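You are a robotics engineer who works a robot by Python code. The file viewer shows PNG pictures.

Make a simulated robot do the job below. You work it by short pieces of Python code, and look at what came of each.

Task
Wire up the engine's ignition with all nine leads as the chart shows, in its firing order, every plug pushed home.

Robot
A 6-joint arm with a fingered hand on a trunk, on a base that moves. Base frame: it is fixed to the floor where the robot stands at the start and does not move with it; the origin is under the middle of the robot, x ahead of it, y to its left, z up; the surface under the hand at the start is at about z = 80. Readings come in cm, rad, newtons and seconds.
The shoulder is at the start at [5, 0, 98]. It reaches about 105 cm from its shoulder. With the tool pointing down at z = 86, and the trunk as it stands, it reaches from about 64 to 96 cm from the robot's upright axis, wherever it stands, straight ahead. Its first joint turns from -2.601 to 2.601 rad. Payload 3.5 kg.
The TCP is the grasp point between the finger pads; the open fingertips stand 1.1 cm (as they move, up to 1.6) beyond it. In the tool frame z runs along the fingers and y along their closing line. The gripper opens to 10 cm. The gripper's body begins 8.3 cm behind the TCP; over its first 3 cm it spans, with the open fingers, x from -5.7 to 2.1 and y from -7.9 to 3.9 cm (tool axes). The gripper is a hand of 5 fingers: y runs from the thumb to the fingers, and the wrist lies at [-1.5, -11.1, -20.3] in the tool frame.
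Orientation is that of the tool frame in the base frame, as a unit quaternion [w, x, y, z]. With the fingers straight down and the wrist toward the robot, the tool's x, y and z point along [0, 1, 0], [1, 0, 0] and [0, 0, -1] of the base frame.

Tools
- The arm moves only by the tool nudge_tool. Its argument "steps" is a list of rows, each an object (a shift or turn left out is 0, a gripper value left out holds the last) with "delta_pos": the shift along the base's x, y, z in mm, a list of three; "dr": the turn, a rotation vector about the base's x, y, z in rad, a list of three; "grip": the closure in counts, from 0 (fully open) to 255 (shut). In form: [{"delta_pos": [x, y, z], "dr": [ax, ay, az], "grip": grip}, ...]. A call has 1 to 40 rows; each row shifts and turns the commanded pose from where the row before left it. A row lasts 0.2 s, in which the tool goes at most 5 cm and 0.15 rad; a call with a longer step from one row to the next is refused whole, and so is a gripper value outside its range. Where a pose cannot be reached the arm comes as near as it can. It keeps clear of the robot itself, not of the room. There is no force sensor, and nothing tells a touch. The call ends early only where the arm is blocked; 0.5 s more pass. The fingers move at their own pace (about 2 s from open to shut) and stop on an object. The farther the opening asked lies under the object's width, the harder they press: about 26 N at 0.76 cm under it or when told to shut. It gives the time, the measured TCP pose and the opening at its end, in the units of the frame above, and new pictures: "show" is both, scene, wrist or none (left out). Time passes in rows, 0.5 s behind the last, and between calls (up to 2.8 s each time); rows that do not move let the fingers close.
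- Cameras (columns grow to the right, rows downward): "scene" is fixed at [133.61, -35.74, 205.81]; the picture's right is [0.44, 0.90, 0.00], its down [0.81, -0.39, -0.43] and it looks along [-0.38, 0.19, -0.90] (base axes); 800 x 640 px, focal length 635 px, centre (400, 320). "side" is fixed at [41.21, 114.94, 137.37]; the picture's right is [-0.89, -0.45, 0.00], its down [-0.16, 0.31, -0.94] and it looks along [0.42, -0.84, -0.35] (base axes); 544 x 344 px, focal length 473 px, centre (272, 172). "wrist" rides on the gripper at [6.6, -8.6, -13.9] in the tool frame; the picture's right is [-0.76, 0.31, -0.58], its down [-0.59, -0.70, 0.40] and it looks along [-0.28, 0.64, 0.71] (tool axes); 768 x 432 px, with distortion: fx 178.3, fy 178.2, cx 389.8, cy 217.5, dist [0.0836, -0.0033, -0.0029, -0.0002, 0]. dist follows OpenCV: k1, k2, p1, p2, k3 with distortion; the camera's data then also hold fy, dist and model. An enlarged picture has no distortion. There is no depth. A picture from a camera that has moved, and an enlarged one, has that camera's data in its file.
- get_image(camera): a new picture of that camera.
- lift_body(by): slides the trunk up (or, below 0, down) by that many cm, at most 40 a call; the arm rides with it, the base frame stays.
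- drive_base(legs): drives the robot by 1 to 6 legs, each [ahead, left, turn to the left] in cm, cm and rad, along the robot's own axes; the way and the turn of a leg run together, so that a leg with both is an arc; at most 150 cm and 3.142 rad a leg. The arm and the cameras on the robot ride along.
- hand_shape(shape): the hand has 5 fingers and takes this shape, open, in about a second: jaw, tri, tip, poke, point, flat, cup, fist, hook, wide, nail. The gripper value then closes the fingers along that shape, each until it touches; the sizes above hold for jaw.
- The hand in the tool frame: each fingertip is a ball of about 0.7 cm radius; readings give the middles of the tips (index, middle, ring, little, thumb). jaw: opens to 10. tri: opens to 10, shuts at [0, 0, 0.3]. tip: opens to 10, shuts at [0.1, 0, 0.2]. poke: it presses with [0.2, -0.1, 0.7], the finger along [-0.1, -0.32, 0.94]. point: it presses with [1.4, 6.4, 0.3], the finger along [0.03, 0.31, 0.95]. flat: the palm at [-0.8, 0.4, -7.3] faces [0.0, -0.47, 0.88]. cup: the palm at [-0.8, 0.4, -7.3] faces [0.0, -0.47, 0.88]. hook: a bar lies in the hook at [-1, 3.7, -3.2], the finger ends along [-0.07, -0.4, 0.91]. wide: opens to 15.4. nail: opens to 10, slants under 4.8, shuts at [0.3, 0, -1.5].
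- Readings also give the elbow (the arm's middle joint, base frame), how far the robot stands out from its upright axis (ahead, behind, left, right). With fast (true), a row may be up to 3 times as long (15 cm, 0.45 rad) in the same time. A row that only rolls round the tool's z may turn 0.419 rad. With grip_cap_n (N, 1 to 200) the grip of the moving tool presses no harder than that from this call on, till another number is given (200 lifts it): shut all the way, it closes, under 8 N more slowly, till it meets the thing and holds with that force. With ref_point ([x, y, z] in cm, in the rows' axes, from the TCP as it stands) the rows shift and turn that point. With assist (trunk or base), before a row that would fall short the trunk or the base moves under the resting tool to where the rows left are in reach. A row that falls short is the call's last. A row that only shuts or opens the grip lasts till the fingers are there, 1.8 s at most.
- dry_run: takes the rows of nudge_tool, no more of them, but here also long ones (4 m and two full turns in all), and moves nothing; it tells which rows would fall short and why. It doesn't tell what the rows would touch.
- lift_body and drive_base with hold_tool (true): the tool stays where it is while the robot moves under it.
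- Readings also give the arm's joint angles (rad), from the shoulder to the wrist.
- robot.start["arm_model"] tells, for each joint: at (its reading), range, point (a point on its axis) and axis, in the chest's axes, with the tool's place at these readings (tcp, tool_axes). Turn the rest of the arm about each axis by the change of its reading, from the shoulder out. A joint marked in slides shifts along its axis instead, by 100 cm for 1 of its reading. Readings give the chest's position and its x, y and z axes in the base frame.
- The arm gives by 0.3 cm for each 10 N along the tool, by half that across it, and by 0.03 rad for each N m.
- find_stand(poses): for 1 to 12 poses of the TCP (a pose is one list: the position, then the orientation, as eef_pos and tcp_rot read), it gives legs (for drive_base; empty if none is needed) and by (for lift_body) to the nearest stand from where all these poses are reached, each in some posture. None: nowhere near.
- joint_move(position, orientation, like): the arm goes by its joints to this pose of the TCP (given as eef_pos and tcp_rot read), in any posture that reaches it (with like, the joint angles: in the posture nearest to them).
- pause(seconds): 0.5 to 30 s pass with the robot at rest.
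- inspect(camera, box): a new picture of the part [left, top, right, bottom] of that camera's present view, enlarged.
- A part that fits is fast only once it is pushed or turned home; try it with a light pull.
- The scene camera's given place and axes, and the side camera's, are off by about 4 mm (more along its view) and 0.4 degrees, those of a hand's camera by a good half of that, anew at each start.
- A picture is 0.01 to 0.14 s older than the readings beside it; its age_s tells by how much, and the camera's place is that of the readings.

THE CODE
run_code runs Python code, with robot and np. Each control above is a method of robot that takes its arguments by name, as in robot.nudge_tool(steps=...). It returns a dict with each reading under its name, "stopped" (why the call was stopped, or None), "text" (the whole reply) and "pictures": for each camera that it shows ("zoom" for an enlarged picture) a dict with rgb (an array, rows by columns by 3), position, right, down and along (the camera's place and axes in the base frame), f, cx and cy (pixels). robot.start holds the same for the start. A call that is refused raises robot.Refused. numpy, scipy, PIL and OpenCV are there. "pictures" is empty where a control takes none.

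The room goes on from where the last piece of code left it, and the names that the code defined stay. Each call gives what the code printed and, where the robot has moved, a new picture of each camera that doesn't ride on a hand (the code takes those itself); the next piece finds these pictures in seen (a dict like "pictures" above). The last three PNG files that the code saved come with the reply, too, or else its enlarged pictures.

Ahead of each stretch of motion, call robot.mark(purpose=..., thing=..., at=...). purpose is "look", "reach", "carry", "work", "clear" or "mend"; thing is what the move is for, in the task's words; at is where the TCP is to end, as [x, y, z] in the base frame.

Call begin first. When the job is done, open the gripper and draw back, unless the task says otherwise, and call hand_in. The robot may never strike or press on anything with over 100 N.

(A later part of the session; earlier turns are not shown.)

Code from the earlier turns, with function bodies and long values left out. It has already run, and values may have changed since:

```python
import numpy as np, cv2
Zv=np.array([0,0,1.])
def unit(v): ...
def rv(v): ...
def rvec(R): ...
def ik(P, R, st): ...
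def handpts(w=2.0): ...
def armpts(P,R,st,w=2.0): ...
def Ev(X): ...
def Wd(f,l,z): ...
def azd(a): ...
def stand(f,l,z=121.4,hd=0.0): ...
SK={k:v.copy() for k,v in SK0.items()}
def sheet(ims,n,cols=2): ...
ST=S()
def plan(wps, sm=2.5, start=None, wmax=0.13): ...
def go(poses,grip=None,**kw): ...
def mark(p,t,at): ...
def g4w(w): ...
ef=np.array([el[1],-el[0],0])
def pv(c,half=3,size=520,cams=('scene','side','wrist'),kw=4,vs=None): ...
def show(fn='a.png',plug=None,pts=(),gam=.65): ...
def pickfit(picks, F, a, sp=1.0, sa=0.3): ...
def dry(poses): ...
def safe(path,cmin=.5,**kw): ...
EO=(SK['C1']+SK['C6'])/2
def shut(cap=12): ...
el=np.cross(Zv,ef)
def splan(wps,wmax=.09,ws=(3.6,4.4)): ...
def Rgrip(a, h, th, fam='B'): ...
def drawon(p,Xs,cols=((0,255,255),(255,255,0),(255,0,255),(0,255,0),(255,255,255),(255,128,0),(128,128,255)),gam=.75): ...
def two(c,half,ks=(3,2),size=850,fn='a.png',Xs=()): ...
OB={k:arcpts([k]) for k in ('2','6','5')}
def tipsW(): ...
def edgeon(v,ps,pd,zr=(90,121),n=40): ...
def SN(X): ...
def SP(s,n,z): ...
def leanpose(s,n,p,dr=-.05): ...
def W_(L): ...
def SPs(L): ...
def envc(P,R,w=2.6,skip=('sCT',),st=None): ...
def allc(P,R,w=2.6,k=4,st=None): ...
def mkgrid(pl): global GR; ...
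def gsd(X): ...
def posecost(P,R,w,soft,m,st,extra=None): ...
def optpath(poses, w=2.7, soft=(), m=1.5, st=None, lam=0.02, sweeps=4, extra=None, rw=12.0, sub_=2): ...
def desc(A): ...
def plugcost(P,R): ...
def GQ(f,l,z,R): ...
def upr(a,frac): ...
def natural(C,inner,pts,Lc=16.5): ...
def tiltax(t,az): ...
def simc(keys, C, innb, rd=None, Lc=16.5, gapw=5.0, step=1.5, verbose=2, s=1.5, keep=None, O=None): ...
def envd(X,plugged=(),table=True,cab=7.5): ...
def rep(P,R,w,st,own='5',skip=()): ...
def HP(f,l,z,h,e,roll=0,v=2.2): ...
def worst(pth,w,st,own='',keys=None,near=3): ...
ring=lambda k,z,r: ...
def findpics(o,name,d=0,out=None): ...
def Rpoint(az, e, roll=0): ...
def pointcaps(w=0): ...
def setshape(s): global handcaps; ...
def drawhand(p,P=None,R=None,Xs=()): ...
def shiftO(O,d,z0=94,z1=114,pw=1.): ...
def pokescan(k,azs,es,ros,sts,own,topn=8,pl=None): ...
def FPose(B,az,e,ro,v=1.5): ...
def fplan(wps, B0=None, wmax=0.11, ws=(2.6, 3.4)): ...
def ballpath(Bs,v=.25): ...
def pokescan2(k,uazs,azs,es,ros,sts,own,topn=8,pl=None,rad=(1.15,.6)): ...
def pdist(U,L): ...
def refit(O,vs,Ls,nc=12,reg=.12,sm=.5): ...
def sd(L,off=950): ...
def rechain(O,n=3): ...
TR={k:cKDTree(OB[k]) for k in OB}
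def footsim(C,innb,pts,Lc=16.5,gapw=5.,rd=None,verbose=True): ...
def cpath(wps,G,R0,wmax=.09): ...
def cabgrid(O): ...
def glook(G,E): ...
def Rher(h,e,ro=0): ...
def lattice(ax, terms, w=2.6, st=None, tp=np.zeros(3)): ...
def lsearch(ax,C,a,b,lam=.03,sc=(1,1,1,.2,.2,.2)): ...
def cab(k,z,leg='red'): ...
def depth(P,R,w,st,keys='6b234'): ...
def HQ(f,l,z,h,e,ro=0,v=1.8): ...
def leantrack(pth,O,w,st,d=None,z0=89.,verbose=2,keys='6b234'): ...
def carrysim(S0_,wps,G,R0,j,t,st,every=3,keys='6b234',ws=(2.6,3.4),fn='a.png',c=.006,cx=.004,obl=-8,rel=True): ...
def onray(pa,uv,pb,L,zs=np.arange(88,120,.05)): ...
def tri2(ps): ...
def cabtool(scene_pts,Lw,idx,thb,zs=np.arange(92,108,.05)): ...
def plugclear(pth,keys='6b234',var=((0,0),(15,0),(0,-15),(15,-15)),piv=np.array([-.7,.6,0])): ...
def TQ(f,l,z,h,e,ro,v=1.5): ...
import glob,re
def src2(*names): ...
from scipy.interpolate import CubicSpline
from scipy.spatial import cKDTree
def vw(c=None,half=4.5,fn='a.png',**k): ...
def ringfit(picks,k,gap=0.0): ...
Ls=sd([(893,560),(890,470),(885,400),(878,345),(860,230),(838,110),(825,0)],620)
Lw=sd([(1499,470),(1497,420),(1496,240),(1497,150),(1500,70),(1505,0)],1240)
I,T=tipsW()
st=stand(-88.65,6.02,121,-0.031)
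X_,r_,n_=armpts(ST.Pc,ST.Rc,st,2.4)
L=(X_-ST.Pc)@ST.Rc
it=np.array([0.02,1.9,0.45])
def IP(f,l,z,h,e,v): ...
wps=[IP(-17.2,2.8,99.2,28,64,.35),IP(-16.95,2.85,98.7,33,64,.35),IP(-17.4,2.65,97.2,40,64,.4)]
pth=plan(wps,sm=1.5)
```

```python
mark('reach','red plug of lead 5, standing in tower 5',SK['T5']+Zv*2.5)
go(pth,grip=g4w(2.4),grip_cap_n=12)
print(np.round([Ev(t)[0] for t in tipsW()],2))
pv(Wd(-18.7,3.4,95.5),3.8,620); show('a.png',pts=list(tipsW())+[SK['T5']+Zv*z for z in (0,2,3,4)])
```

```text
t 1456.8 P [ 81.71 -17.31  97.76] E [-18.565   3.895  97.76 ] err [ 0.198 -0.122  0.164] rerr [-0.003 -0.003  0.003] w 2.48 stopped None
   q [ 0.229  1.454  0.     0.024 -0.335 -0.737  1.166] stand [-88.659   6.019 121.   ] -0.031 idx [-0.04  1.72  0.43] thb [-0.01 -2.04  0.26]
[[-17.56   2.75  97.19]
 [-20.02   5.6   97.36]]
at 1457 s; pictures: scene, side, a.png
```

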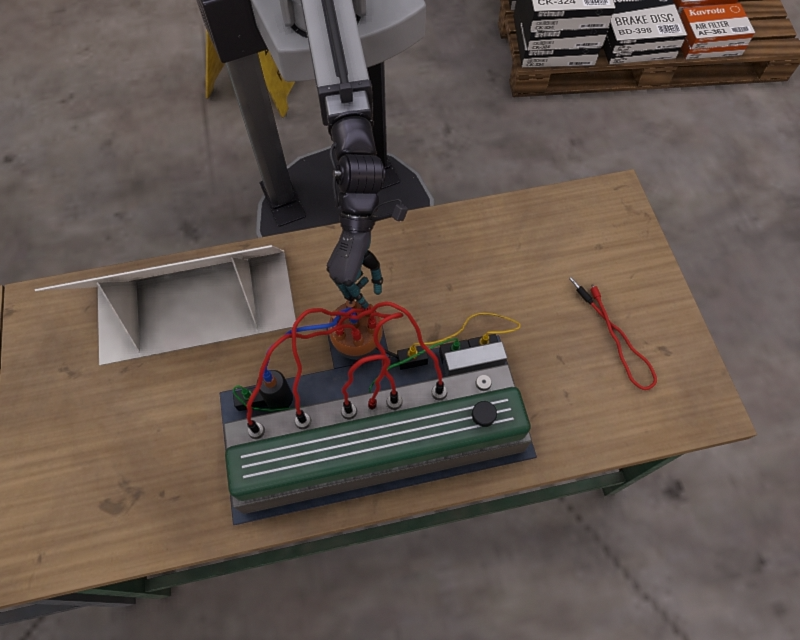

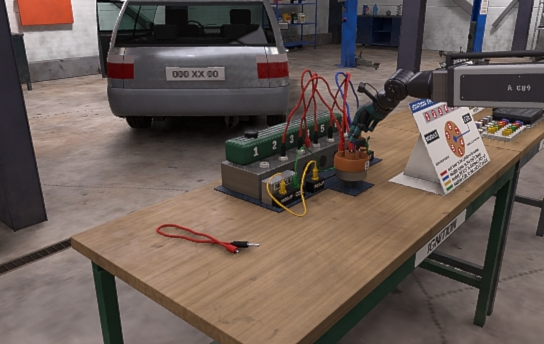

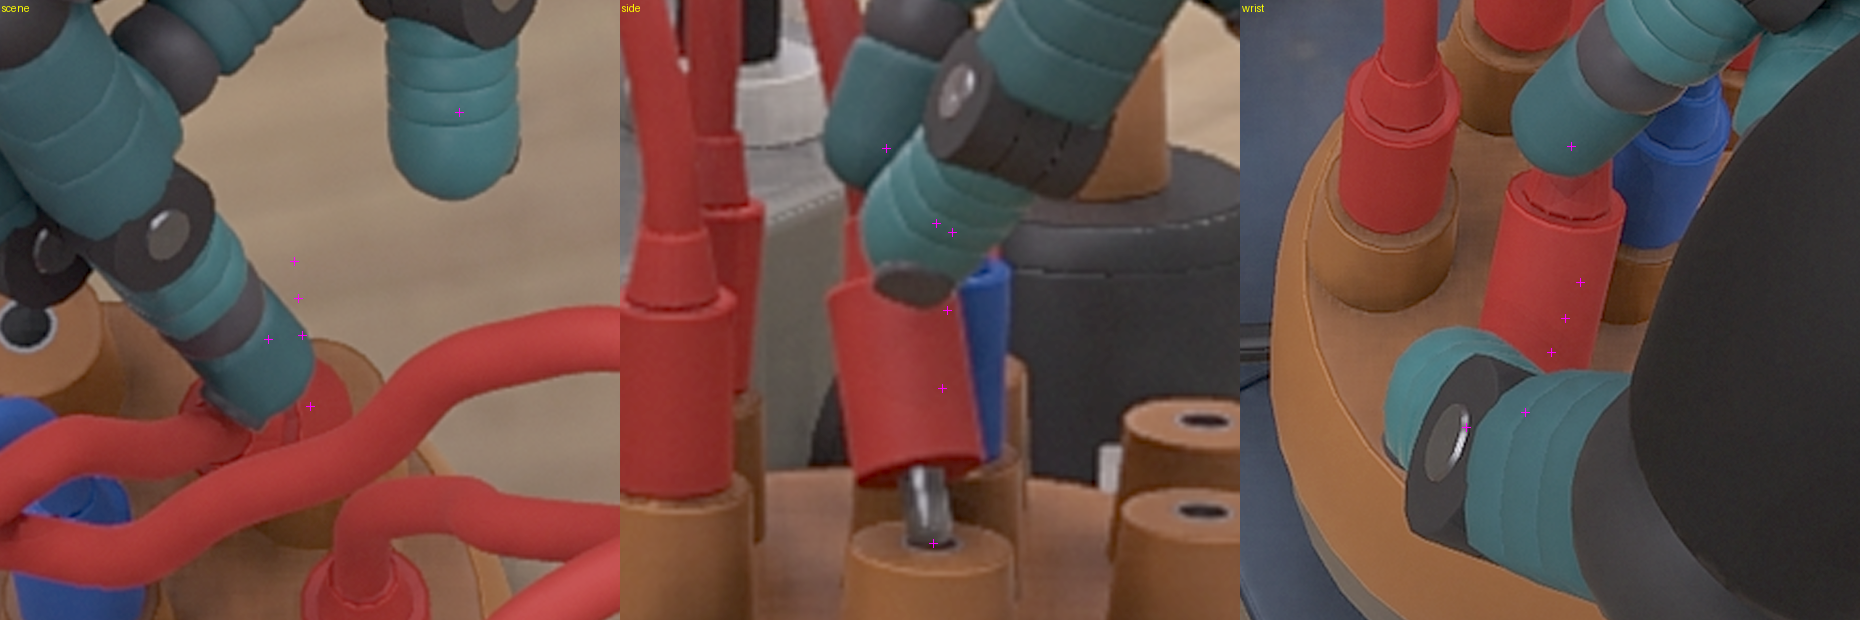

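```python
v=two(Wd(-9,-5,104),19,ks=(2,1),size=900,fn='b.png',Xs=[OB['5'],OB['b']])
pv(Wd(-18.2,2.8,94.3),2.8,620); show('a.png',pts=list(tipsW())+[SK['T5']])
```

```text
at 1457 s; pictures: b.png, a.png
```

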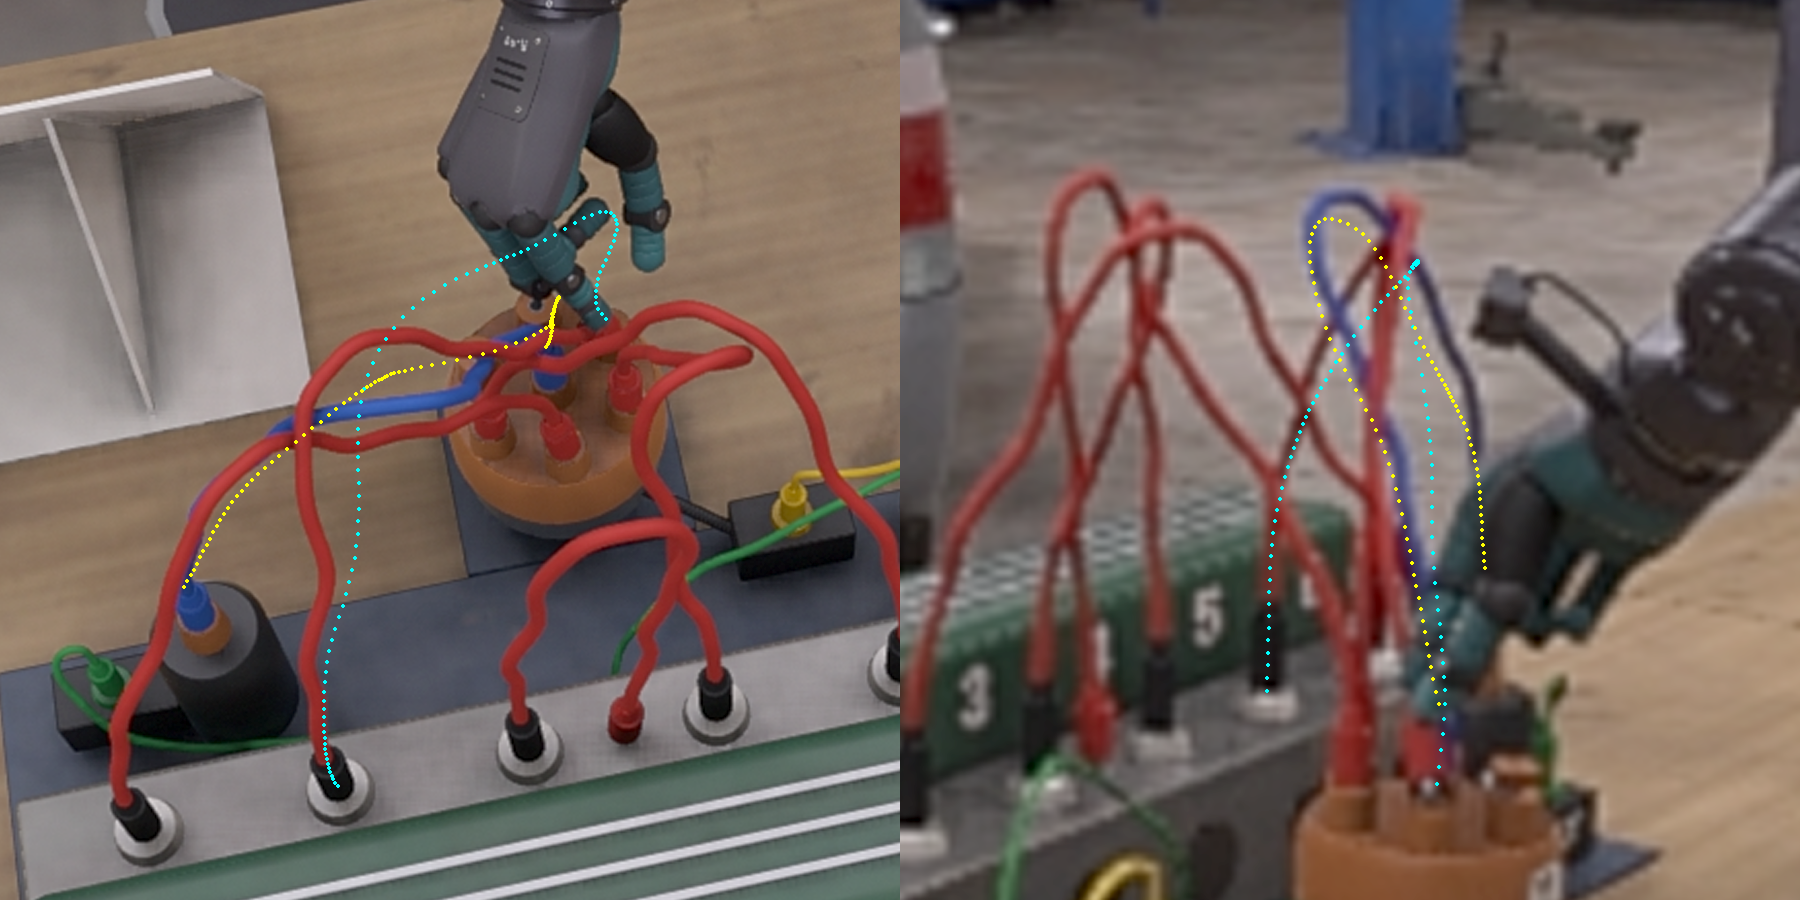

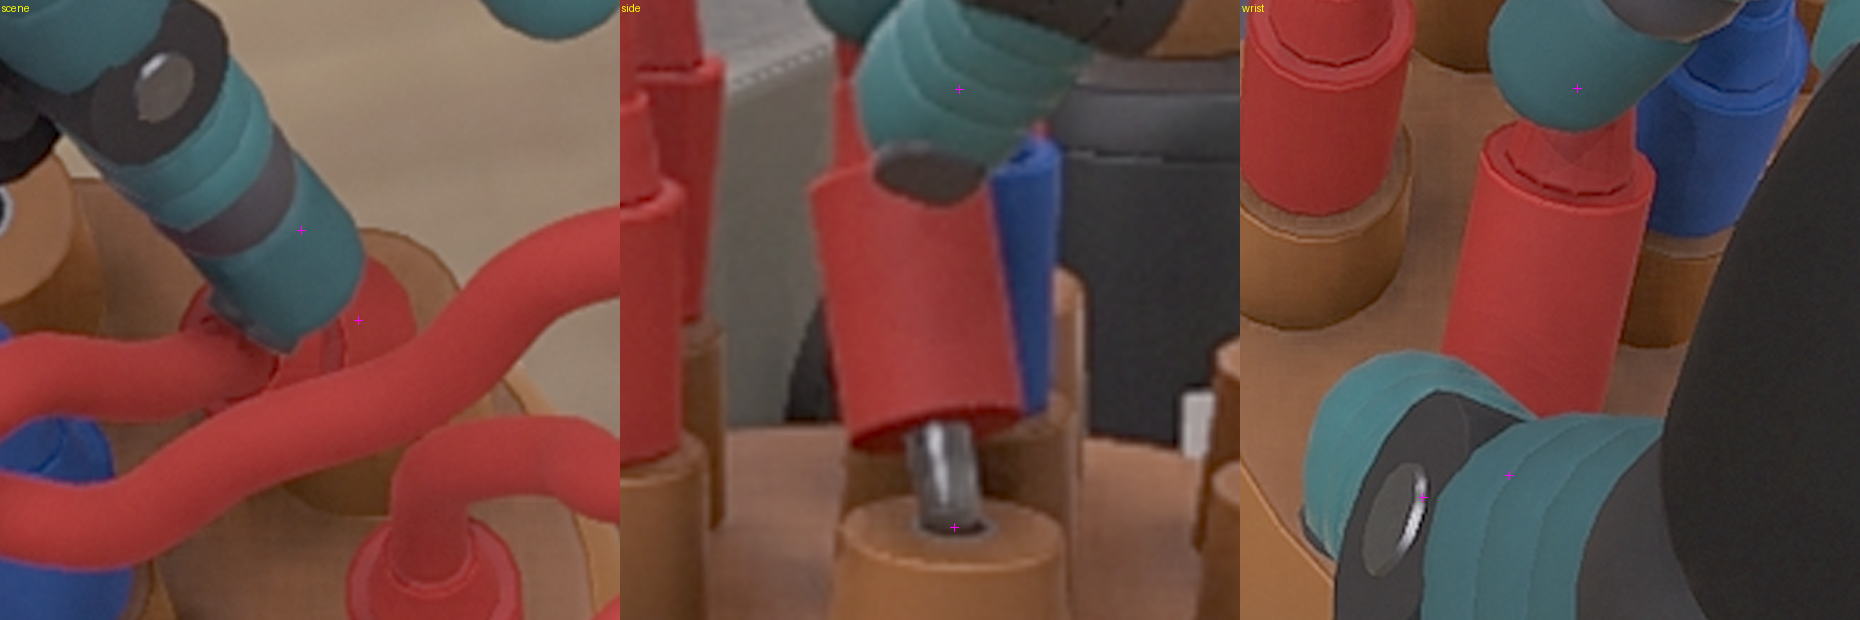

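```python
F,a=pickfit([(-2.35,262,335),(-2.35,897,183),(0,936,428),(.7,950,503),(-2.35,1568,165),(-3.3,222,352)],SK['T5']+Zv*.8+azd(-35)*.35,unit(-Zv*.87-azd(-35)*.5)); B=F+.7*a
print(np.round(Ev(B)-Ev(SK['T5']),2),'tilt %.0f az %.0f'%(np.degrees(np.arccos(-a[2])),np.degrees(np.arctan2(-a@el,-a@ef))),Ev(F-3.3*a).round(2),Ev(F-1.5*a).round(2))
F5,a5=F,a
show('a.png',plug=(F,a,'red'))
I,T=tipsW(); s=(F-I)@a; print('idx s',s,'radial',np.linalg.norm(I-(F-s*a)))
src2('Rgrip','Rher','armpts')
```

```text
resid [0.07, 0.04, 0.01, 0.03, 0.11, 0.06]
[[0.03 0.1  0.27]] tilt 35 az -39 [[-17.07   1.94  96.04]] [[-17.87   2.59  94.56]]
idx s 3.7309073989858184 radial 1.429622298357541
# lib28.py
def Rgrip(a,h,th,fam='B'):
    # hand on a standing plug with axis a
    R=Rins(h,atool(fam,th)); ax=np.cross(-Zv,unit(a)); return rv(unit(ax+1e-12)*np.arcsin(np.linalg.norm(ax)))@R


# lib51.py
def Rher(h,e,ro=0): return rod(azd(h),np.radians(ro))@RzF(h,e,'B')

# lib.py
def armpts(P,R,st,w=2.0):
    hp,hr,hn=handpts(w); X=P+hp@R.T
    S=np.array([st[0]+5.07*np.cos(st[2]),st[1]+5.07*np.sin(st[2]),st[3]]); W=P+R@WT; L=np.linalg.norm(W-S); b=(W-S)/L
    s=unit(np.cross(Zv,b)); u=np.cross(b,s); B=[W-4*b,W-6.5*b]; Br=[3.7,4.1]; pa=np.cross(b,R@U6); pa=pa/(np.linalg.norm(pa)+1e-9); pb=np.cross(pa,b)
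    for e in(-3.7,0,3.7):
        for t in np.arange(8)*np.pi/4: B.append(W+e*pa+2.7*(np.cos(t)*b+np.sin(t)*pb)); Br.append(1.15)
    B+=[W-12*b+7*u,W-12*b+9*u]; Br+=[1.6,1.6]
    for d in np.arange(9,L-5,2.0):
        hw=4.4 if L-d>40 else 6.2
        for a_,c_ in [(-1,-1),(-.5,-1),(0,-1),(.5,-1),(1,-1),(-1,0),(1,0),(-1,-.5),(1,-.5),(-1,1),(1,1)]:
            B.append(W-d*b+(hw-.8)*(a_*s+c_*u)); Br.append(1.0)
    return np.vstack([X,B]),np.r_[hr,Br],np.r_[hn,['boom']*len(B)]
at 1457 s; pictures: a.png
```

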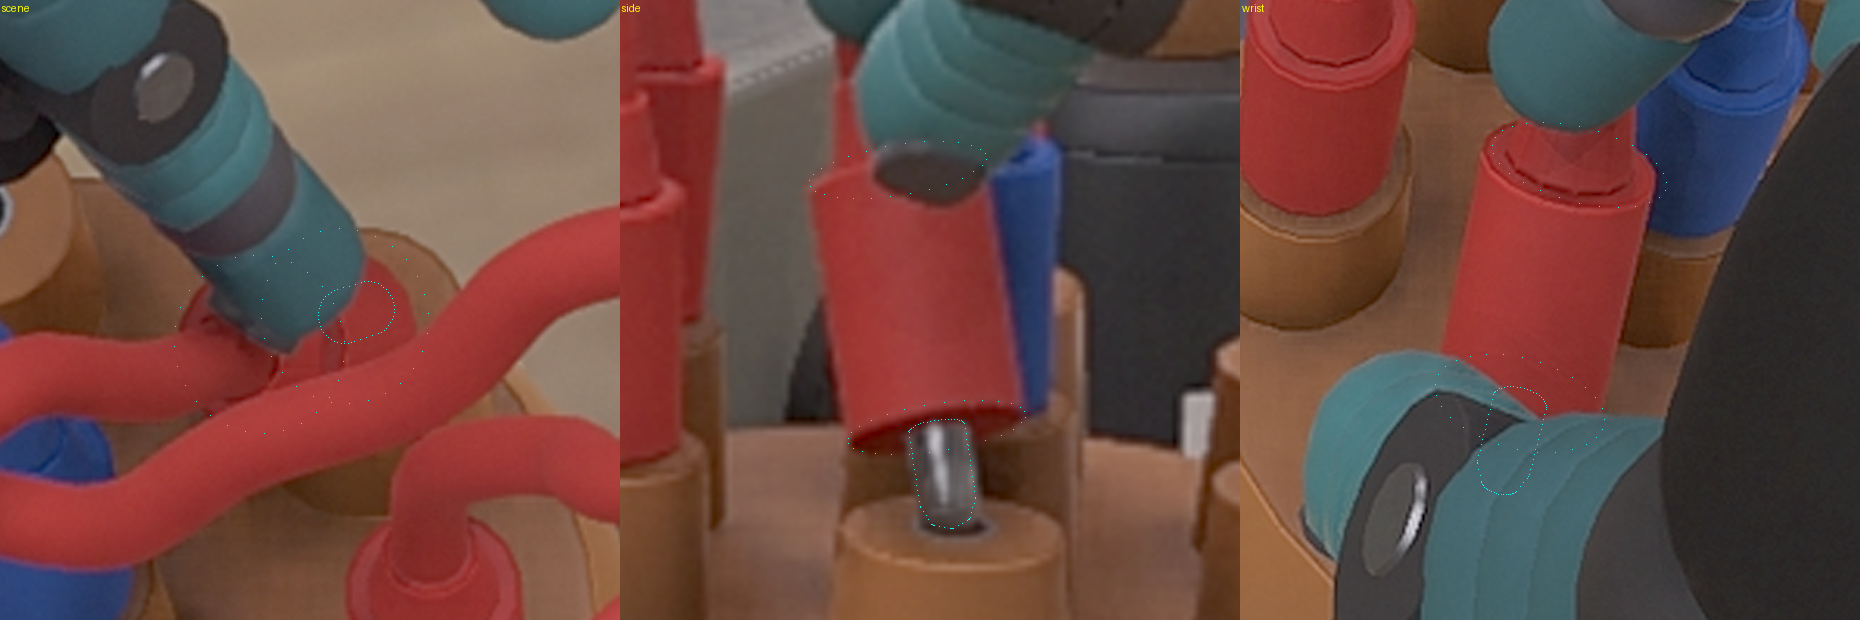

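```python
b_sc=[(550,375),(545,345),(540,328),(515,335),(492,360),(470,392),(440,402),(380,405),(330,412),(285,428),(245,462),(205,505),(188,560),(188,585),(197,610),(205,630)]
b_sd=sd([(1432,760),(1432,680),(1420,580),(1405,510),(1395,440),(1362,375),(1328,320),(1310,250),(1315,205),(1345,194),(1385,215),(1415,265),(1445,335),(1470,390),(1480,450),(1483,560),(1483,650)],900)
Ob=OB['b']
for _ in range(3): Ob=refit(Ob,v,[b_sc,b_sd],reg=.05)
ctrl=np.array([SK['C5'],SK['C5']+Zv*4.5,Wd(-1,-13,99),Wd(-3.5,-12,105),Wd(-7,-11,111),Wd(-9.5,-8.5,114),Wd(-11,-5,112),Wd(-12.5,-2,106),Wd(-15,.7,100),F5-a5*3.3,F5])
s_=np.r_[0,np.cumsum(np.linalg.norm(np.diff(ctrl,axis=0),axis=1))]; O5=CubicSpline(s_,ctrl)(np.linspace(0,s_[-1],len(OB['5'])))
l_sc=[(340,790),(328,765),(318,740),(316,690),(311,655),(322,610),(326,570),(310,520),(302,450),(308,400),(330,365),(365,340),(405,335),(440,348),(480,352),(520,352),(550,338),(585,335),(610,328)]
l_sd=sd([(1268,700),(1268,600),(1270,540),(1278,480),(1300,420),(1320,360),(1345,305),(1380,260),(1400,215),(1412,210),(1405,250),(1390,320),(1378,400),(1380,500),(1395,580),(1410,660),(1425,770)],900)
for _ in range(3): O5=refit(O5,v,[l_sc,l_sd],reg=.05)
s2_sc=[(490,430),(490,390),(510,370),(550,362),(590,345),(630,322),(660,308),(690,304),(730,325),(770,355),(805,400),(825,455),(850,495),(885,535),(900,600)]
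s2_sd=sd([(915,740),(925,660),(945,570),(975,510),(1025,440),(1055,350),(1085,280),(1130,240),(1175,227),(1220,250),(1255,300),(1275,350),(1305,400),(1335,455),(1368,500),(1385,560),(1395,640),(1395,700)],900)
O2=OB['2']
for _ in range(2): O2=refit(O2,v,[s2_sc,s2_sd],reg=.12)
print('shift 2',np.linalg.norm(O2-OB['2'],axis=1).max().round(1),'len5',np.linalg.norm(np.diff(O5,axis=0),axis=1).sum().round(1))
sheet([drawon(p,[O5,Ob,O2,OB['3'],OB['6']]) for p in v],'a.png',2)
print(np.round(Ev(O5[::len(O5)//14]),1))
for k,O in (('6',OB['6']),('b',Ob),('2',O2),('3',OB['3'])):
    D=np.linalg.norm(O5[:,None]-O[None],axis=2); i,j=np.unravel_index(D.argmin(),D.shape); print(k,D.min().round(2),Ev(O5[i]).round(1),Ev(O[j]).round(1))
```

```text
shift 2 2.4 len5 53.6
[[ -0.  -13.2  89.9]
 [  0.1 -13.1  93.7]
 [ -0.  -12.9  97.4]
 [ -0.9 -12.5 101. ]
 [ -2.5 -11.5 104.1]
 [ -3.9 -10.8 107. ]
 [ -5.5 -10.7 109.9]
 [ -8.1  -9.9 112.6]
 [ -9.9  -7.4 113.6]
 [-10.8  -5.2 111.1]
 [-11.4  -3.4 108.1]
 [-12.3  -1.7 105.3]
 [-13.8  -0.2 102.6]
 [-15.3   0.8  99.7]
 [-16.7   1.6  96.6]
 [-18.2   2.8  93.7]]
6 0.82 [[ -7.2 -10.3 111.8]] [[ -7.9 -10.8 111.7]]
b 0.37 [[ -7.6 -10.1 112.2]] [[ -7.9  -9.8 112.2]]
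2 0.85 [[-13.   -0.9 104. ]] [[-12.3  -0.8 103.6]]
3 2.51 [[-16.7   1.6  96.6]] [[-14.9   3.4  96.5]]
at 1457 s; pictures: a.png
```

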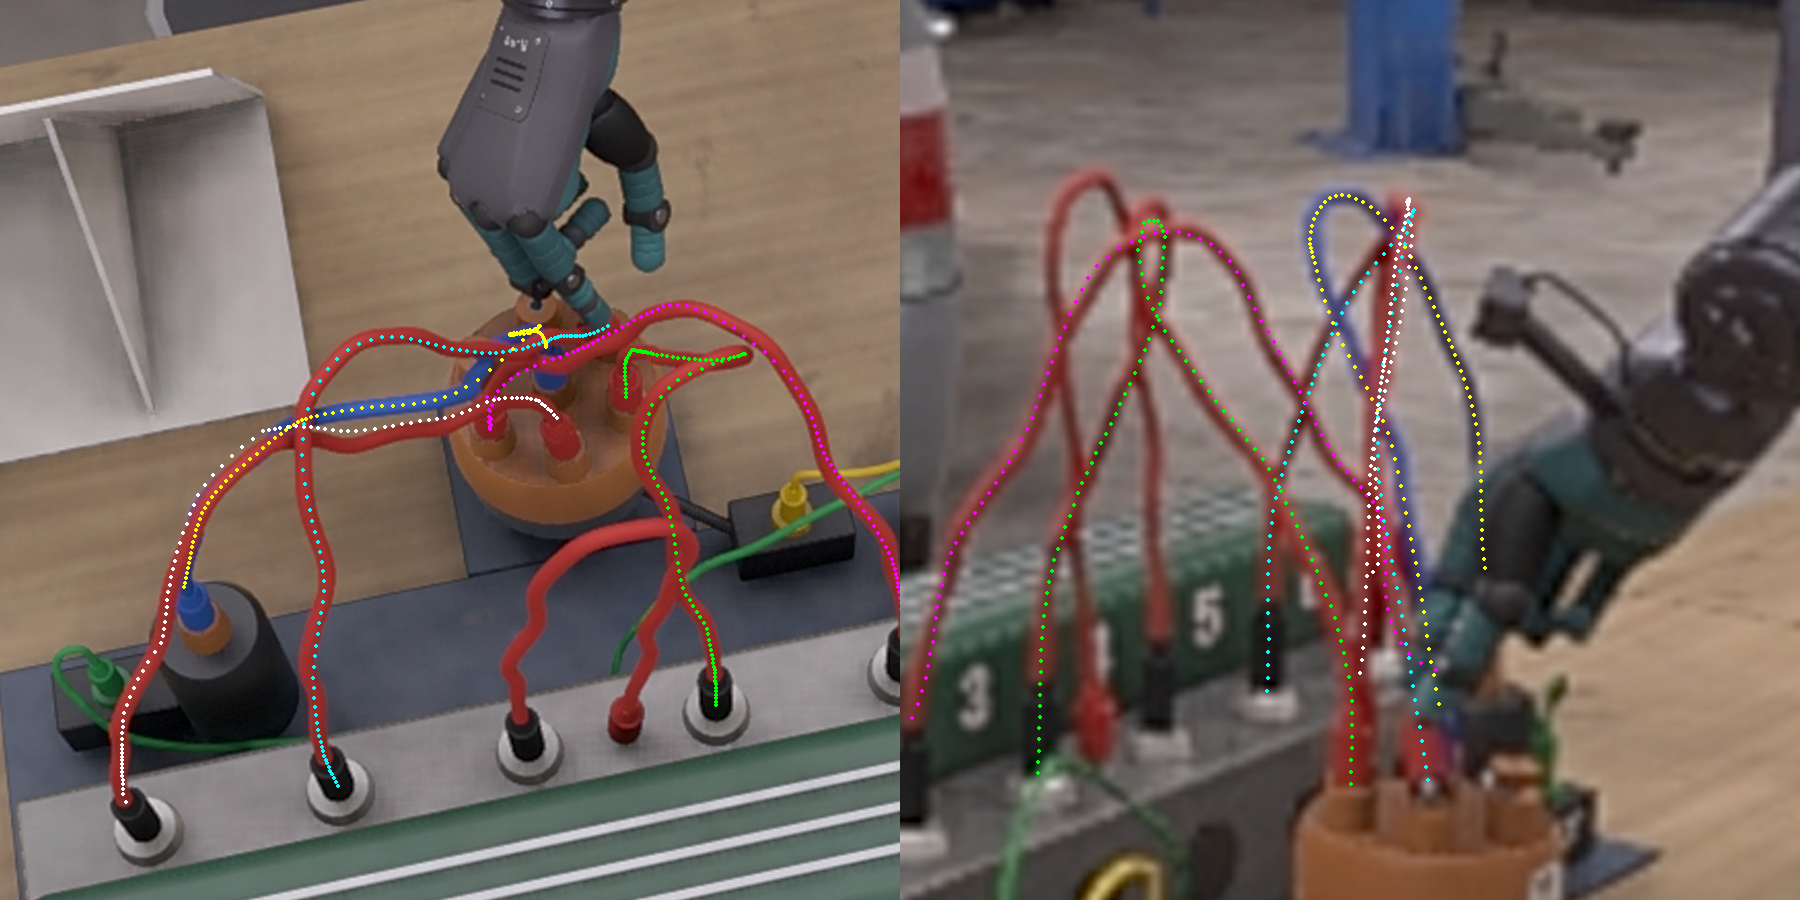

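```python
OB['5'],OB['b'],OB['2']=O5,Ob,O2
for k in '5b2': TR[k]=cKDTree(OB[k])
tp=np.array([.02,.05,.35])
def envd(P,R,w,st):
    X_,r_,n_=armpts(P,R,st,w); d=gsd(X_)-r_; j=d.argmin(); return '%.1f %s'%(d[j],n_[j])
for h in (-45,-35,-25,-15):
  for th in (30,40,50,60):
    s=1.4; R=Rgrip(a5,h,th); P=F5-s*a5-R@tp; R2=Rgrip(-Zv,h,th); P2=SK['T5']+Zv*s-R2@tp
    w1=worst([(P,R)],2.4,st,keys='6b23'); w2=worst([(P2,R2)],1.6,st,keys='6b23')
    print(h,th,ik(P,R,st)[0][3:].round(2),envd(P,R,2.4,st),min((v_[:2],k) for k,v_ in w1.items()),w1['2'][:2],'|',ik(P2,R2,st)[0][3:].round(2),envd(P2,R2,1.6,st),min((v_[:2],k) for k,v_ in w2.items()))
```

```text
-45 30 [ 0.21 -0.73 -1.79  2.61] 0.0 thb ((0.6, 'thb'), '3') (4.1, 'cam') | [ 0.17 -1.12 -1.64 -3.13] 0.8 thb ((1.8, 'thb'), '3')
-45 40 [ 0.22 -0.63 -1.87  2.49] -0.0 thb ((0.1, 'cam'), '3') (1.5, 'cam') | [ 0.17 -0.99 -1.66  3.  ] 0.8 thb ((1.8, 'thb'), '3')
-45 50 [ 0.25 -0.54 -1.95  2.38] -0.0 thb ((-0.8, 'cam'), '3') (0.7, 'cam') | [ 0.17 -0.86 -1.69  2.86] 0.8 thb ((1.8, 'thb'), '3')
-45 60 [ 0.27 -0.45 -2.04  2.28] -0.1 thb ((-1.2, 'boom'), '2') (-1.2, 'boom') | [ 0.18 -0.74 -1.74  2.72] 0.8 thb ((1.8, 'thb'), '3')
-35 30 [ 0.17 -0.7  -1.64  2.53] 0.3 thb ((0.9, 'thb'), '3') (4.6, 'cam') | [ 0.13 -1.17 -1.48  3.1 ] 0.8 thb ((2.1, 'thb'), '3')
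-35 40 [ 0.19 -0.6  -1.72  2.39] 0.3 thb ((0.9, 'thb'), '3') (2.1, 'cam') | [ 0.13 -1.03 -1.5   2.92] 0.8 thb ((2.1, 'thb'), '3')
-35 50 [ 0.22 -0.51 -1.82  2.27] 0.3 thb ((-1.0, 'cam'), '3') (0.7, 'cam') | [ 0.14 -0.9  -1.55  2.76] 0.8 thb ((2.1, 'thb'), '3')
-35 60 [ 0.24 -0.44 -1.92  2.15] 0.3 thb ((-0.2, 'cam'), '3') (0.5, 'boom') | [ 0.16 -0.78 -1.62  2.6 ] 0.8 thb ((2.1, 'thb'), '3')
-25 30 [ 0.13 -0.65 -1.48  2.43] 0.4 idx ((1.2, 'idx'), 'b') (4.7, 'idx') | [ 0.09 -1.22 -1.31  3.05] 0.8 thb ((2.4, 'thb'), '3')
-25 40 [ 0.16 -0.55 -1.58  2.28] 0.4 idx ((1.1, 'idx'), 'b') (2.6, 'cam') | [ 0.1  -1.07 -1.34  2.85] 0.8 thb ((2.4, 'idx'), 'b')
-25 50 [ 0.19 -0.48 -1.69  2.15] 0.4 idx ((0.4, 'cam'), '2') (0.4, 'cam') | [ 0.11 -0.93 -1.4   2.65] 0.8 thb ((2.4, 'idx'), 'b')
-25 60 [ 0.22 -0.41 -1.81  2.02] 0.3 idx ((-0.6, 'cam'), '3') (0.8, 'cam') | [ 0.13 -0.81 -1.48  2.48] 0.8 thb ((2.4, 'idx'), 'b')
-15 30 [ 0.1  -0.58 -1.31  2.32] 0.1 idx ((1.0, 'idx'), 'b') (4.5, 'idx') | [ 0.06 -1.27 -1.12  3.  ] 0.8 thb ((2.2, 'idx'), 'b')
-15 40 [ 0.13 -0.49 -1.43  2.16] 0.1 idx ((0.8, 'idx'), 'b') (3.5, 'cam') | [ 0.07 -1.09 -1.16  2.76] 0.8 thb ((2.2, 'idx'), 'b')
-15 50 [ 0.16 -0.42 -1.56  2.02] 0.1 idx ((0.6, 'idx'), 'b') (0.9, 'cam') | [ 0.08 -0.94 -1.24  2.55] 0.8 thb ((2.2, 'idx'), 'b')
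-15 60 [ 0.19 -0.37 -1.69  1.89] -0.1 idx ((-0.5, 'cam'), '2') (-0.5, 'cam') | [ 0.1  -0.82 -1.34  2.36] 0.8 thb ((2.2, 'idx'), 'b')
at 1457 s; pictures: none, as the robot has not moved
```

```python
hh,th,s=-27,45,1.4
Rg=Rgrip(a5,hh,th); Pg=F5-s*a5-Rg@tp
Ppre=Pg-Rg[:,2]*2.3
def plugd(P,R,w,F,a):
    hp,hr,hn=handpts(w); X=P+hp@R.T; s_=(F-X)@a; rad=np.linalg.norm(X-(F-np.outer(s_,a)),axis=1)
    dx=rad-.8; dz=np.maximum(-s_,s_-3.3); d=np.minimum(np.maximum(dx,dz),0)+np.hypot(np.maximum(dx,0),np.maximum(dz,0))-hr; j=d.argmin(); return round(float(d[j]),2),str(hn[j])
Rm=rv(rvec(Rg@ST.Rc.T)*.3)@ST.Rc; Rm2=rv(rvec(Rg@ST.Rc.T)*.7)@ST.Rc
wps=[(Wd(-18.85,3.8,98.3),Rm,1.),(Wd(-18.7,3.3,98.0),Rm2,1.),(Ppre,Rg,.6)]
pth=splan(wps,wmax=.085,ws=(2.2,2.8))
print(len(pth),Ev(Pg).round(2),Ev(Ppre).round(2))
for P,R in pth[::2]+[(Ppre+(Pg-Ppre)*t,Rg) for t in (0,.33,.66,1)]:
    w=worst([(P,R)],2.4,st,keys='6b235'); print(Ev(P)[0].round(1),ik(P,R,st)[0][3:].round(2),'plug',plugd(P,R,2.4,F5,a5),envd(P,R,2.4,st),{k:v_[:2] for k,v_ in w.items() if v_[0]<2})
```

```text
20 [[-17.99   2.68  94.83]] [[-18.49   2.64  97.07]]
[-18.8   4.   97.6] [ 0.02 -0.34 -0.74  1.17] plug (0.21, 'idx') 1.7 idx {'b': (1.4, 'mid'), '3': (1.7, 'idx'), '5': (0.4, 'idx')}
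[-18.8   3.9  97.7] [ 0.03 -0.39 -0.79  1.26] plug (0.28, 'idx') 1.8 idx {'b': (1.5, 'idx'), '3': (1.8, 'idx'), '5': (0.4, 'idx')}
[-18.8   3.9  98. ] [ 0.04 -0.48 -0.91  1.44] plug (0.5, 'idx') 2.0 idx {'b': (1.6, 'idx'), '5': (0.6, 'idx')}
[-18.8   3.8  98.2] [ 0.05 -0.54 -1.05  1.6 ] plug (0.71, 'idx') 2.0 idx {'b': (1.6, 'idx'), '5': (0.8, 'idx')}
[-18.8   3.6  98.2] [ 0.07 -0.57 -1.19  1.74] plug (0.75, 'idx') 1.9 idx {'b': (1.5, 'idx'), '5': (0.9, 'idx')}
[-18.7   3.5  98.1] [ 0.09 -0.58 -1.32  1.86] plug (0.78, 'idx') 1.8 idx {'b': (1.6, 'idx'), '5': (1.1, 'idx')}
[-18.7   3.3  97.9] [ 0.12 -0.58 -1.44  1.98] plug (0.81, 'idx') 1.7 idx {'b': (1.6, 'idx'), '5': (1.2, 'idx')}
[-18.6   3.   97.6] [ 0.14 -0.56 -1.56  2.09] plug (0.82, 'idx') 1.5 idx {'b': (1.6, 'idx'), '5': (1.3, 'idx')}
[-18.5   2.7  97.2] [ 0.16 -0.54 -1.66  2.18] plug (0.89, 'idx') 1.4 idx {'b': (1.6, 'idx'), '3': (1.9, 'thb'), '5': (1.4, 'idx')}
[-18.5   2.6  97.1] [ 0.17 -0.52 -1.69  2.22] plug (0.93, 'idx') 1.4 idx {'b': (1.6, 'idx'), '2': (1.4, 'cam'), '3': (1.7, 'thb'), '5': (1.5, 'idx')}
[-18.5   2.6  97.1] [ 0.17 -0.52 -1.69  2.22] plug (0.93, 'idx') 1.4 idx {'b': (1.6, 'idx'), '2': (1.4, 'cam'), '3': (1.7, 'thb'), '5': (1.5, 'idx')}
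[-18.3   2.7  96.3] [ 0.17 -0.52 -1.68  2.22] plug (0.61, 'idx') 1.0 idx {'b': (1.3, 'idx'), '2': (1.3, 'cam'), '3': (1.4, 'thb'), '5': (1.1, 'idx')}
[-18.2   2.7  95.6] [ 0.18 -0.52 -1.67  2.23] plug (0.39, 'idx') 0.6 idx {'b': (1.1, 'idx'), '2': (1.2, 'cam'), '3': (1.3, 'thb'), '5': (0.8, 'idx')}
[-18.    2.7  94.8] [ 0.18 -0.52 -1.66  2.24] plug (0.31, 'idx') 0.4 idx {'b': (1.0, 'idx'), '2': (1.3, 'cam'), '3': (1.1, 'thb'), '5': (0.7, 'idx')}
at 1457 s; pictures: none, as the robot has not moved
```

```python
print(safe(pth,0.3,w=2.4))
mark('mend','red plug of lead 5, leaning in tower 5',Pg)
go(pth)
print(np.round([Ev(t)[0] for t in tipsW()],2))
pv(Wd(-18.2,2.8,94.8),3.2,620); show('a.png',plug=(F5,a5,'red'),pts=list(tipsW())+[SK['T5']])
```

```text
Traceback (most recent call last):
  File "code689", line 1, in <module>
    print(safe(pth,0.3,w=2.4))
          ~~~~^^^^^^^^^^^^^^^
TypeError: envd() missing 1 required positional argument: 'st'
at 1457 s; pictures: none, as the robot has not moved
```

```python
envs=envd; plugd2=plugd
libs=sorted(glob.glob('lib*.py'),key=lambda s:int(re.sub(r'\D','',s) or 0))
for n in ['envd','plugd','tp','it','IP','vw','ringfit','hh','src2','Rg','Pg','Rm','ctrl','O2','Ob','O5']:
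    for f in libs:
        t=open(f).read()
        if re.search(r'^(def '+n+r'\b|'+n+r'\s*=)',t,re.M): print(n,f)
def restore(n):
    for f in libs[::-1]:
        m=re.search(r'^def '+n+r'\b.*?(?=^\S)',open(f).read()+'\n#',re.S|re.M)
        if m: exec(m.group(0),globals()); print(m.group(0)); return
restore('envd'); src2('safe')
```

```text
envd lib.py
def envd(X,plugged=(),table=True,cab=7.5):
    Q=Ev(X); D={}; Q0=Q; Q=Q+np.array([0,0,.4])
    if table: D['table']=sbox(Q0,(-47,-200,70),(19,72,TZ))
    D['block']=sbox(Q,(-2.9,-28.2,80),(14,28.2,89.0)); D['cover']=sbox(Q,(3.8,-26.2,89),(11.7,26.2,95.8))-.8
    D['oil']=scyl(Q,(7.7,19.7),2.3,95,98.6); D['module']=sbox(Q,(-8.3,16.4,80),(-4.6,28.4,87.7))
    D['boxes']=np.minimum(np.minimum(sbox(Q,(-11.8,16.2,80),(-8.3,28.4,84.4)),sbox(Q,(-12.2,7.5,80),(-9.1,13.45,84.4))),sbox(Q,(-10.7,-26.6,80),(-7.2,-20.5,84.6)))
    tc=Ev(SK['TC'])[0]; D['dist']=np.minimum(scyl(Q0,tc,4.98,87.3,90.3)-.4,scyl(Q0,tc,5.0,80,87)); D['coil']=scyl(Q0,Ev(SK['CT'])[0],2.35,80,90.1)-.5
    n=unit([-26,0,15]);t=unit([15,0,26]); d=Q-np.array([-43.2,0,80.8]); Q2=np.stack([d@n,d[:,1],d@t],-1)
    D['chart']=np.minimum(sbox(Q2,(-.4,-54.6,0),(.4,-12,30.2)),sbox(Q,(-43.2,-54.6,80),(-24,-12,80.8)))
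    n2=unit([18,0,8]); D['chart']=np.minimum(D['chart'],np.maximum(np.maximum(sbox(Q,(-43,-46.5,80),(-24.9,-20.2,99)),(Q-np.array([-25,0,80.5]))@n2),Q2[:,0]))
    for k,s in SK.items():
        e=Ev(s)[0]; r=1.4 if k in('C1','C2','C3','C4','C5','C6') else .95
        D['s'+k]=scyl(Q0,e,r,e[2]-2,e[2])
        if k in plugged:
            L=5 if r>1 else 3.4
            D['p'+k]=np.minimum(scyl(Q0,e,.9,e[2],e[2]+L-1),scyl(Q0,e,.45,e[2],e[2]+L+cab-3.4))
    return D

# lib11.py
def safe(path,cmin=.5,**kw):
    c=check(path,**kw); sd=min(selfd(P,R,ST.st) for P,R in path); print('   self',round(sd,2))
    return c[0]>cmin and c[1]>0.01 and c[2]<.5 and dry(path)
at 1457 s; pictures: none, as the robot has not moved
```

```python
rng_=np.random.default_rng(0); Q_=rng_.uniform([-45,-35,81],[15,35,110],(6000,3)); X_=EO+Q_[:,:1]*ef+Q_[:,1:2]*el+Q_[:,2:]*Zv
def cmpgrid():
    D_=envd(X_,ST.plugged,True,cab=3.4); ks=list(D_); A_=np.array([D_[k] for k in ks]); d_=A_.min(0); g_=gsd(X_); bad=(np.abs(d_-g_)>.15)&(d_>-1)
    import collections; print(collections.Counter(ks[i] for i in A_.argmin(0)[bad]), np.round((g_-d_)[bad][:12],2))
cmpgrid()
txt=re.search(r'^def envd\b.*?(?=^\S)',open('lib.py').read()+'\n#',re.S|re.M).group(0)
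exec(txt.replace('(3.8,-26.2,89)','(4.8,-26.2,89)'),globals()); cmpgrid()
```

```text
Counter({'cover': 372}) [0.26 0.9  0.7  0.57 0.7  0.35 0.49 0.23 0.24 0.32 0.27 0.86]
Counter({'cover': 1, 'pC4': 1}) [-0.17 -0.18]
at 1457 s; pictures: none, as the robot has not moved
```

```python
open('lib52.py','w').write(txt.replace('(3.8,-26.2,89)','(4.8,-26.2,89)')+'\n'); libs.append('lib52.py')
assert dry(pth)
mark('mend','red plug of lead 5, leaning in tower 5',Pg)
go(pth)
print(np.round([Ev(t)[0] for t in tipsW()],2))
pv(Wd(-18.2,2.8,94.8),3.2,620); show('a.png',plug=(F5,a5,'red'),pts=list(tipsW())+[SK['T5']])
```

```text
t 1460.9 P [ 81.74 -18.71  97.02] E [-18.208   2.541  97.02 ] err [ 0.249 -0.162 -0.052] rerr [-0.002 -0.003  0.002] w 2.48 stopped None
   q [ 0.119  1.522  0.     0.173 -0.525 -1.688  2.218] stand [-88.622   6.038 121.   ] -0.031 idx [-0.04  1.72  0.43] thb [-0.01 -2.04  0.26]
[[-19.26   1.18  96.44]
 [-17.45   4.42  97.06]]
at 1461 s; pictures: scene, side, a.png
```

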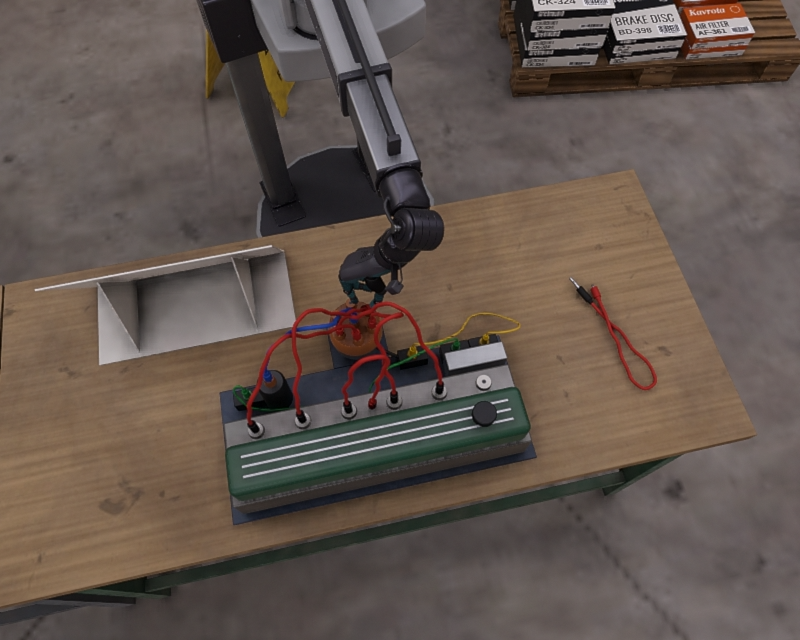

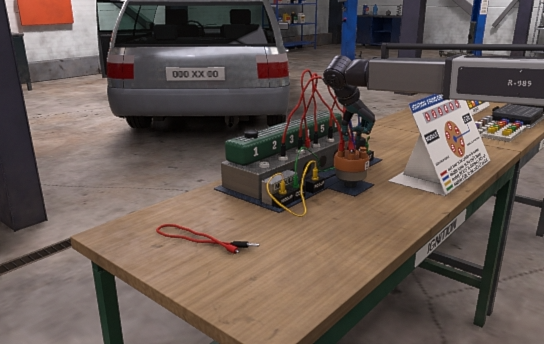

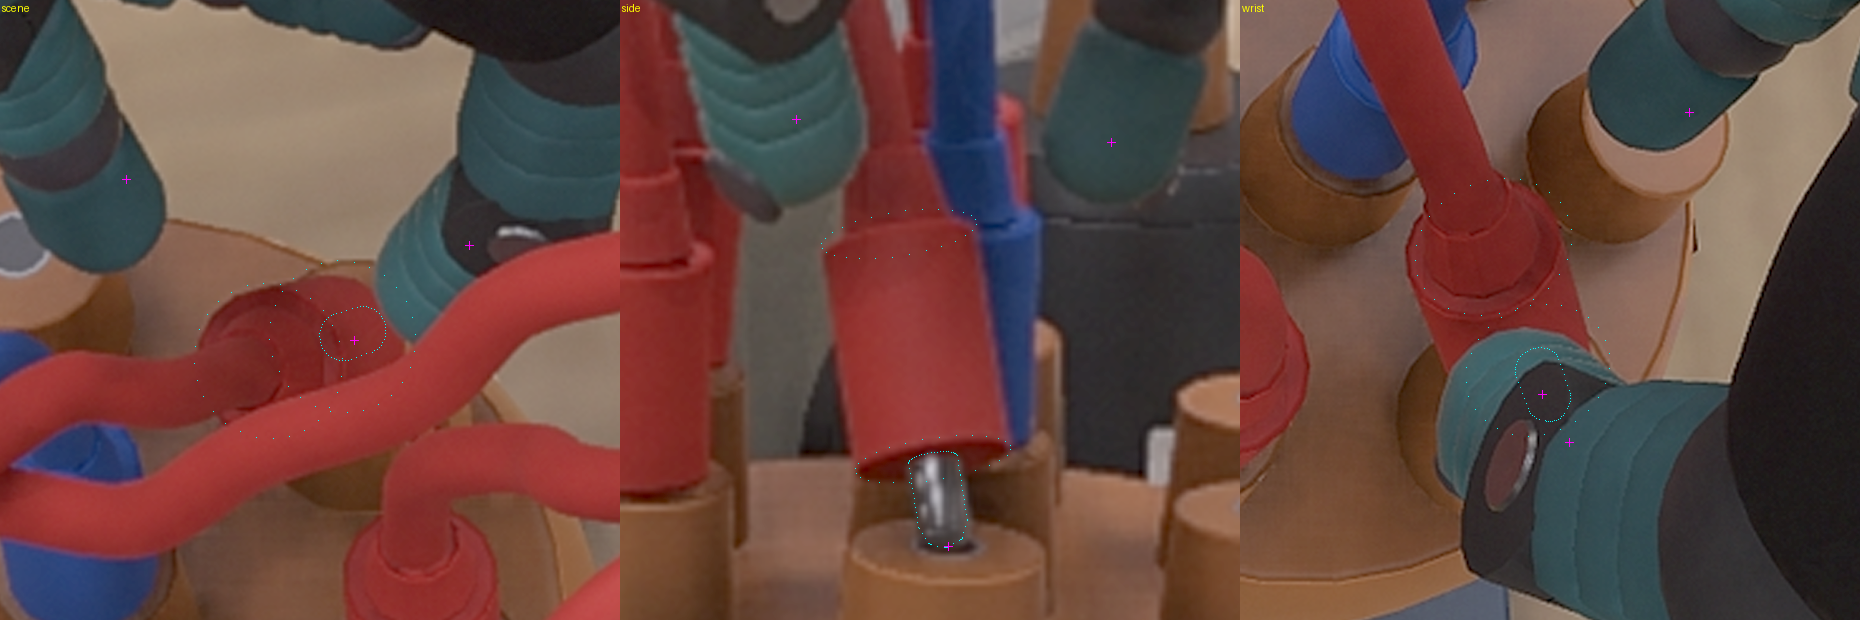

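```python
for nm,pk in (('idx',[(100,207),(1112,138)]),('idx3',[(100,207),(1112,138),(1650,92)]),('thb',[(443,280),(793,135)])):
    X=tri2(pk); print(nm,Ev(X)[0].round(2),'cmd',(ST.Rc.T@(X-ST.Pc)).round(2))
F,a=pickfit([(-2.35,268,357),(-2.35,899,235),(0,933,460),(.7,945,527),(-2.35,1486,252),(-3.3,243,373),(-3.3,1467,197),(-3.3,885,148)],F5,a5); B=F+.7*a
print(np.round(Ev(B)-Ev(SK['T5']),2),'tilt %.0f az %.0f'%(np.degrees(np.arccos(-a[2])),np.degrees(np.arctan2(-a@el,-a@ef))),Ev(F-1.4*a).round(2),(ST.Rc.T@(F-1.4*a-ST.Pc)).round(2),(ST.Rc.T@a).round(2))
```

```text
idx [-19.06   0.85  96.36] cmd [0.28 1.92 0.55]
idx3 [-19.02   0.87  96.32] cmd [0.3  1.88 0.59]
thb [-17.25   4.1   96.78] cmd [ 0.27 -1.83  0.58]
resid [0.07, 0.05, 0.03, 0.04, 0.07, 0.02, 0.05, 0.05]
[[ 0.11 -0.07  0.21]] tilt 33 az -36 [[-17.86   2.56  94.48]] [0.11 0.08 2.67] [-0.68  0.04  0.73]
at 1461 s; pictures: none, as the robot has not moved
```

```python
F5,a5=F,a
P1=ST.Pc+ST.Rc@np.array([-.06,.04,2.2])
go(plan([(P1,None,.55)],sm=2))
shut(10)
print(np.round([Ev(t)[0] for t in tipsW()],2))
pv(Wd(-18.2,2.8,94.8),3.2,620); show('a.png',plug=(F5,a5,'red'),pts=[SK['T5']])
```

```text
t 1462.4 P [ 82.05 -18.72  95.02] E [-17.904   2.604  95.02 ] err [ 0.155 -0.105  0.111] rerr [-0.002 -0.003  0.002] w 2.48 stopped None
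   q [ 0.12   1.491  0.     0.178 -0.524 -1.66   2.234] stand [-88.62    6.028 121.   ] -0.031 idx [-0.04  1.72  0.43] thb [-0.01 -2.04  0.26]
t 1463.9 P [ 82.06 -18.71  95.04] E [-17.897   2.616  95.04 ] err [ 0.165 -0.095  0.131] rerr [-0.002 -0.003  0.002] w 0.87 stopped None
   q [ 0.12   1.491  0.     0.178 -0.524 -1.66   2.234] stand [-88.622   6.038 121.   ] -0.031 idx [0.12 1.34 0.31] thb [ 0.   -1.34  0.23]
[[-18.56   1.45  94.47]
 [-17.38   3.83  94.85]]
at 1464 s; pictures: scene, side, a.png
```

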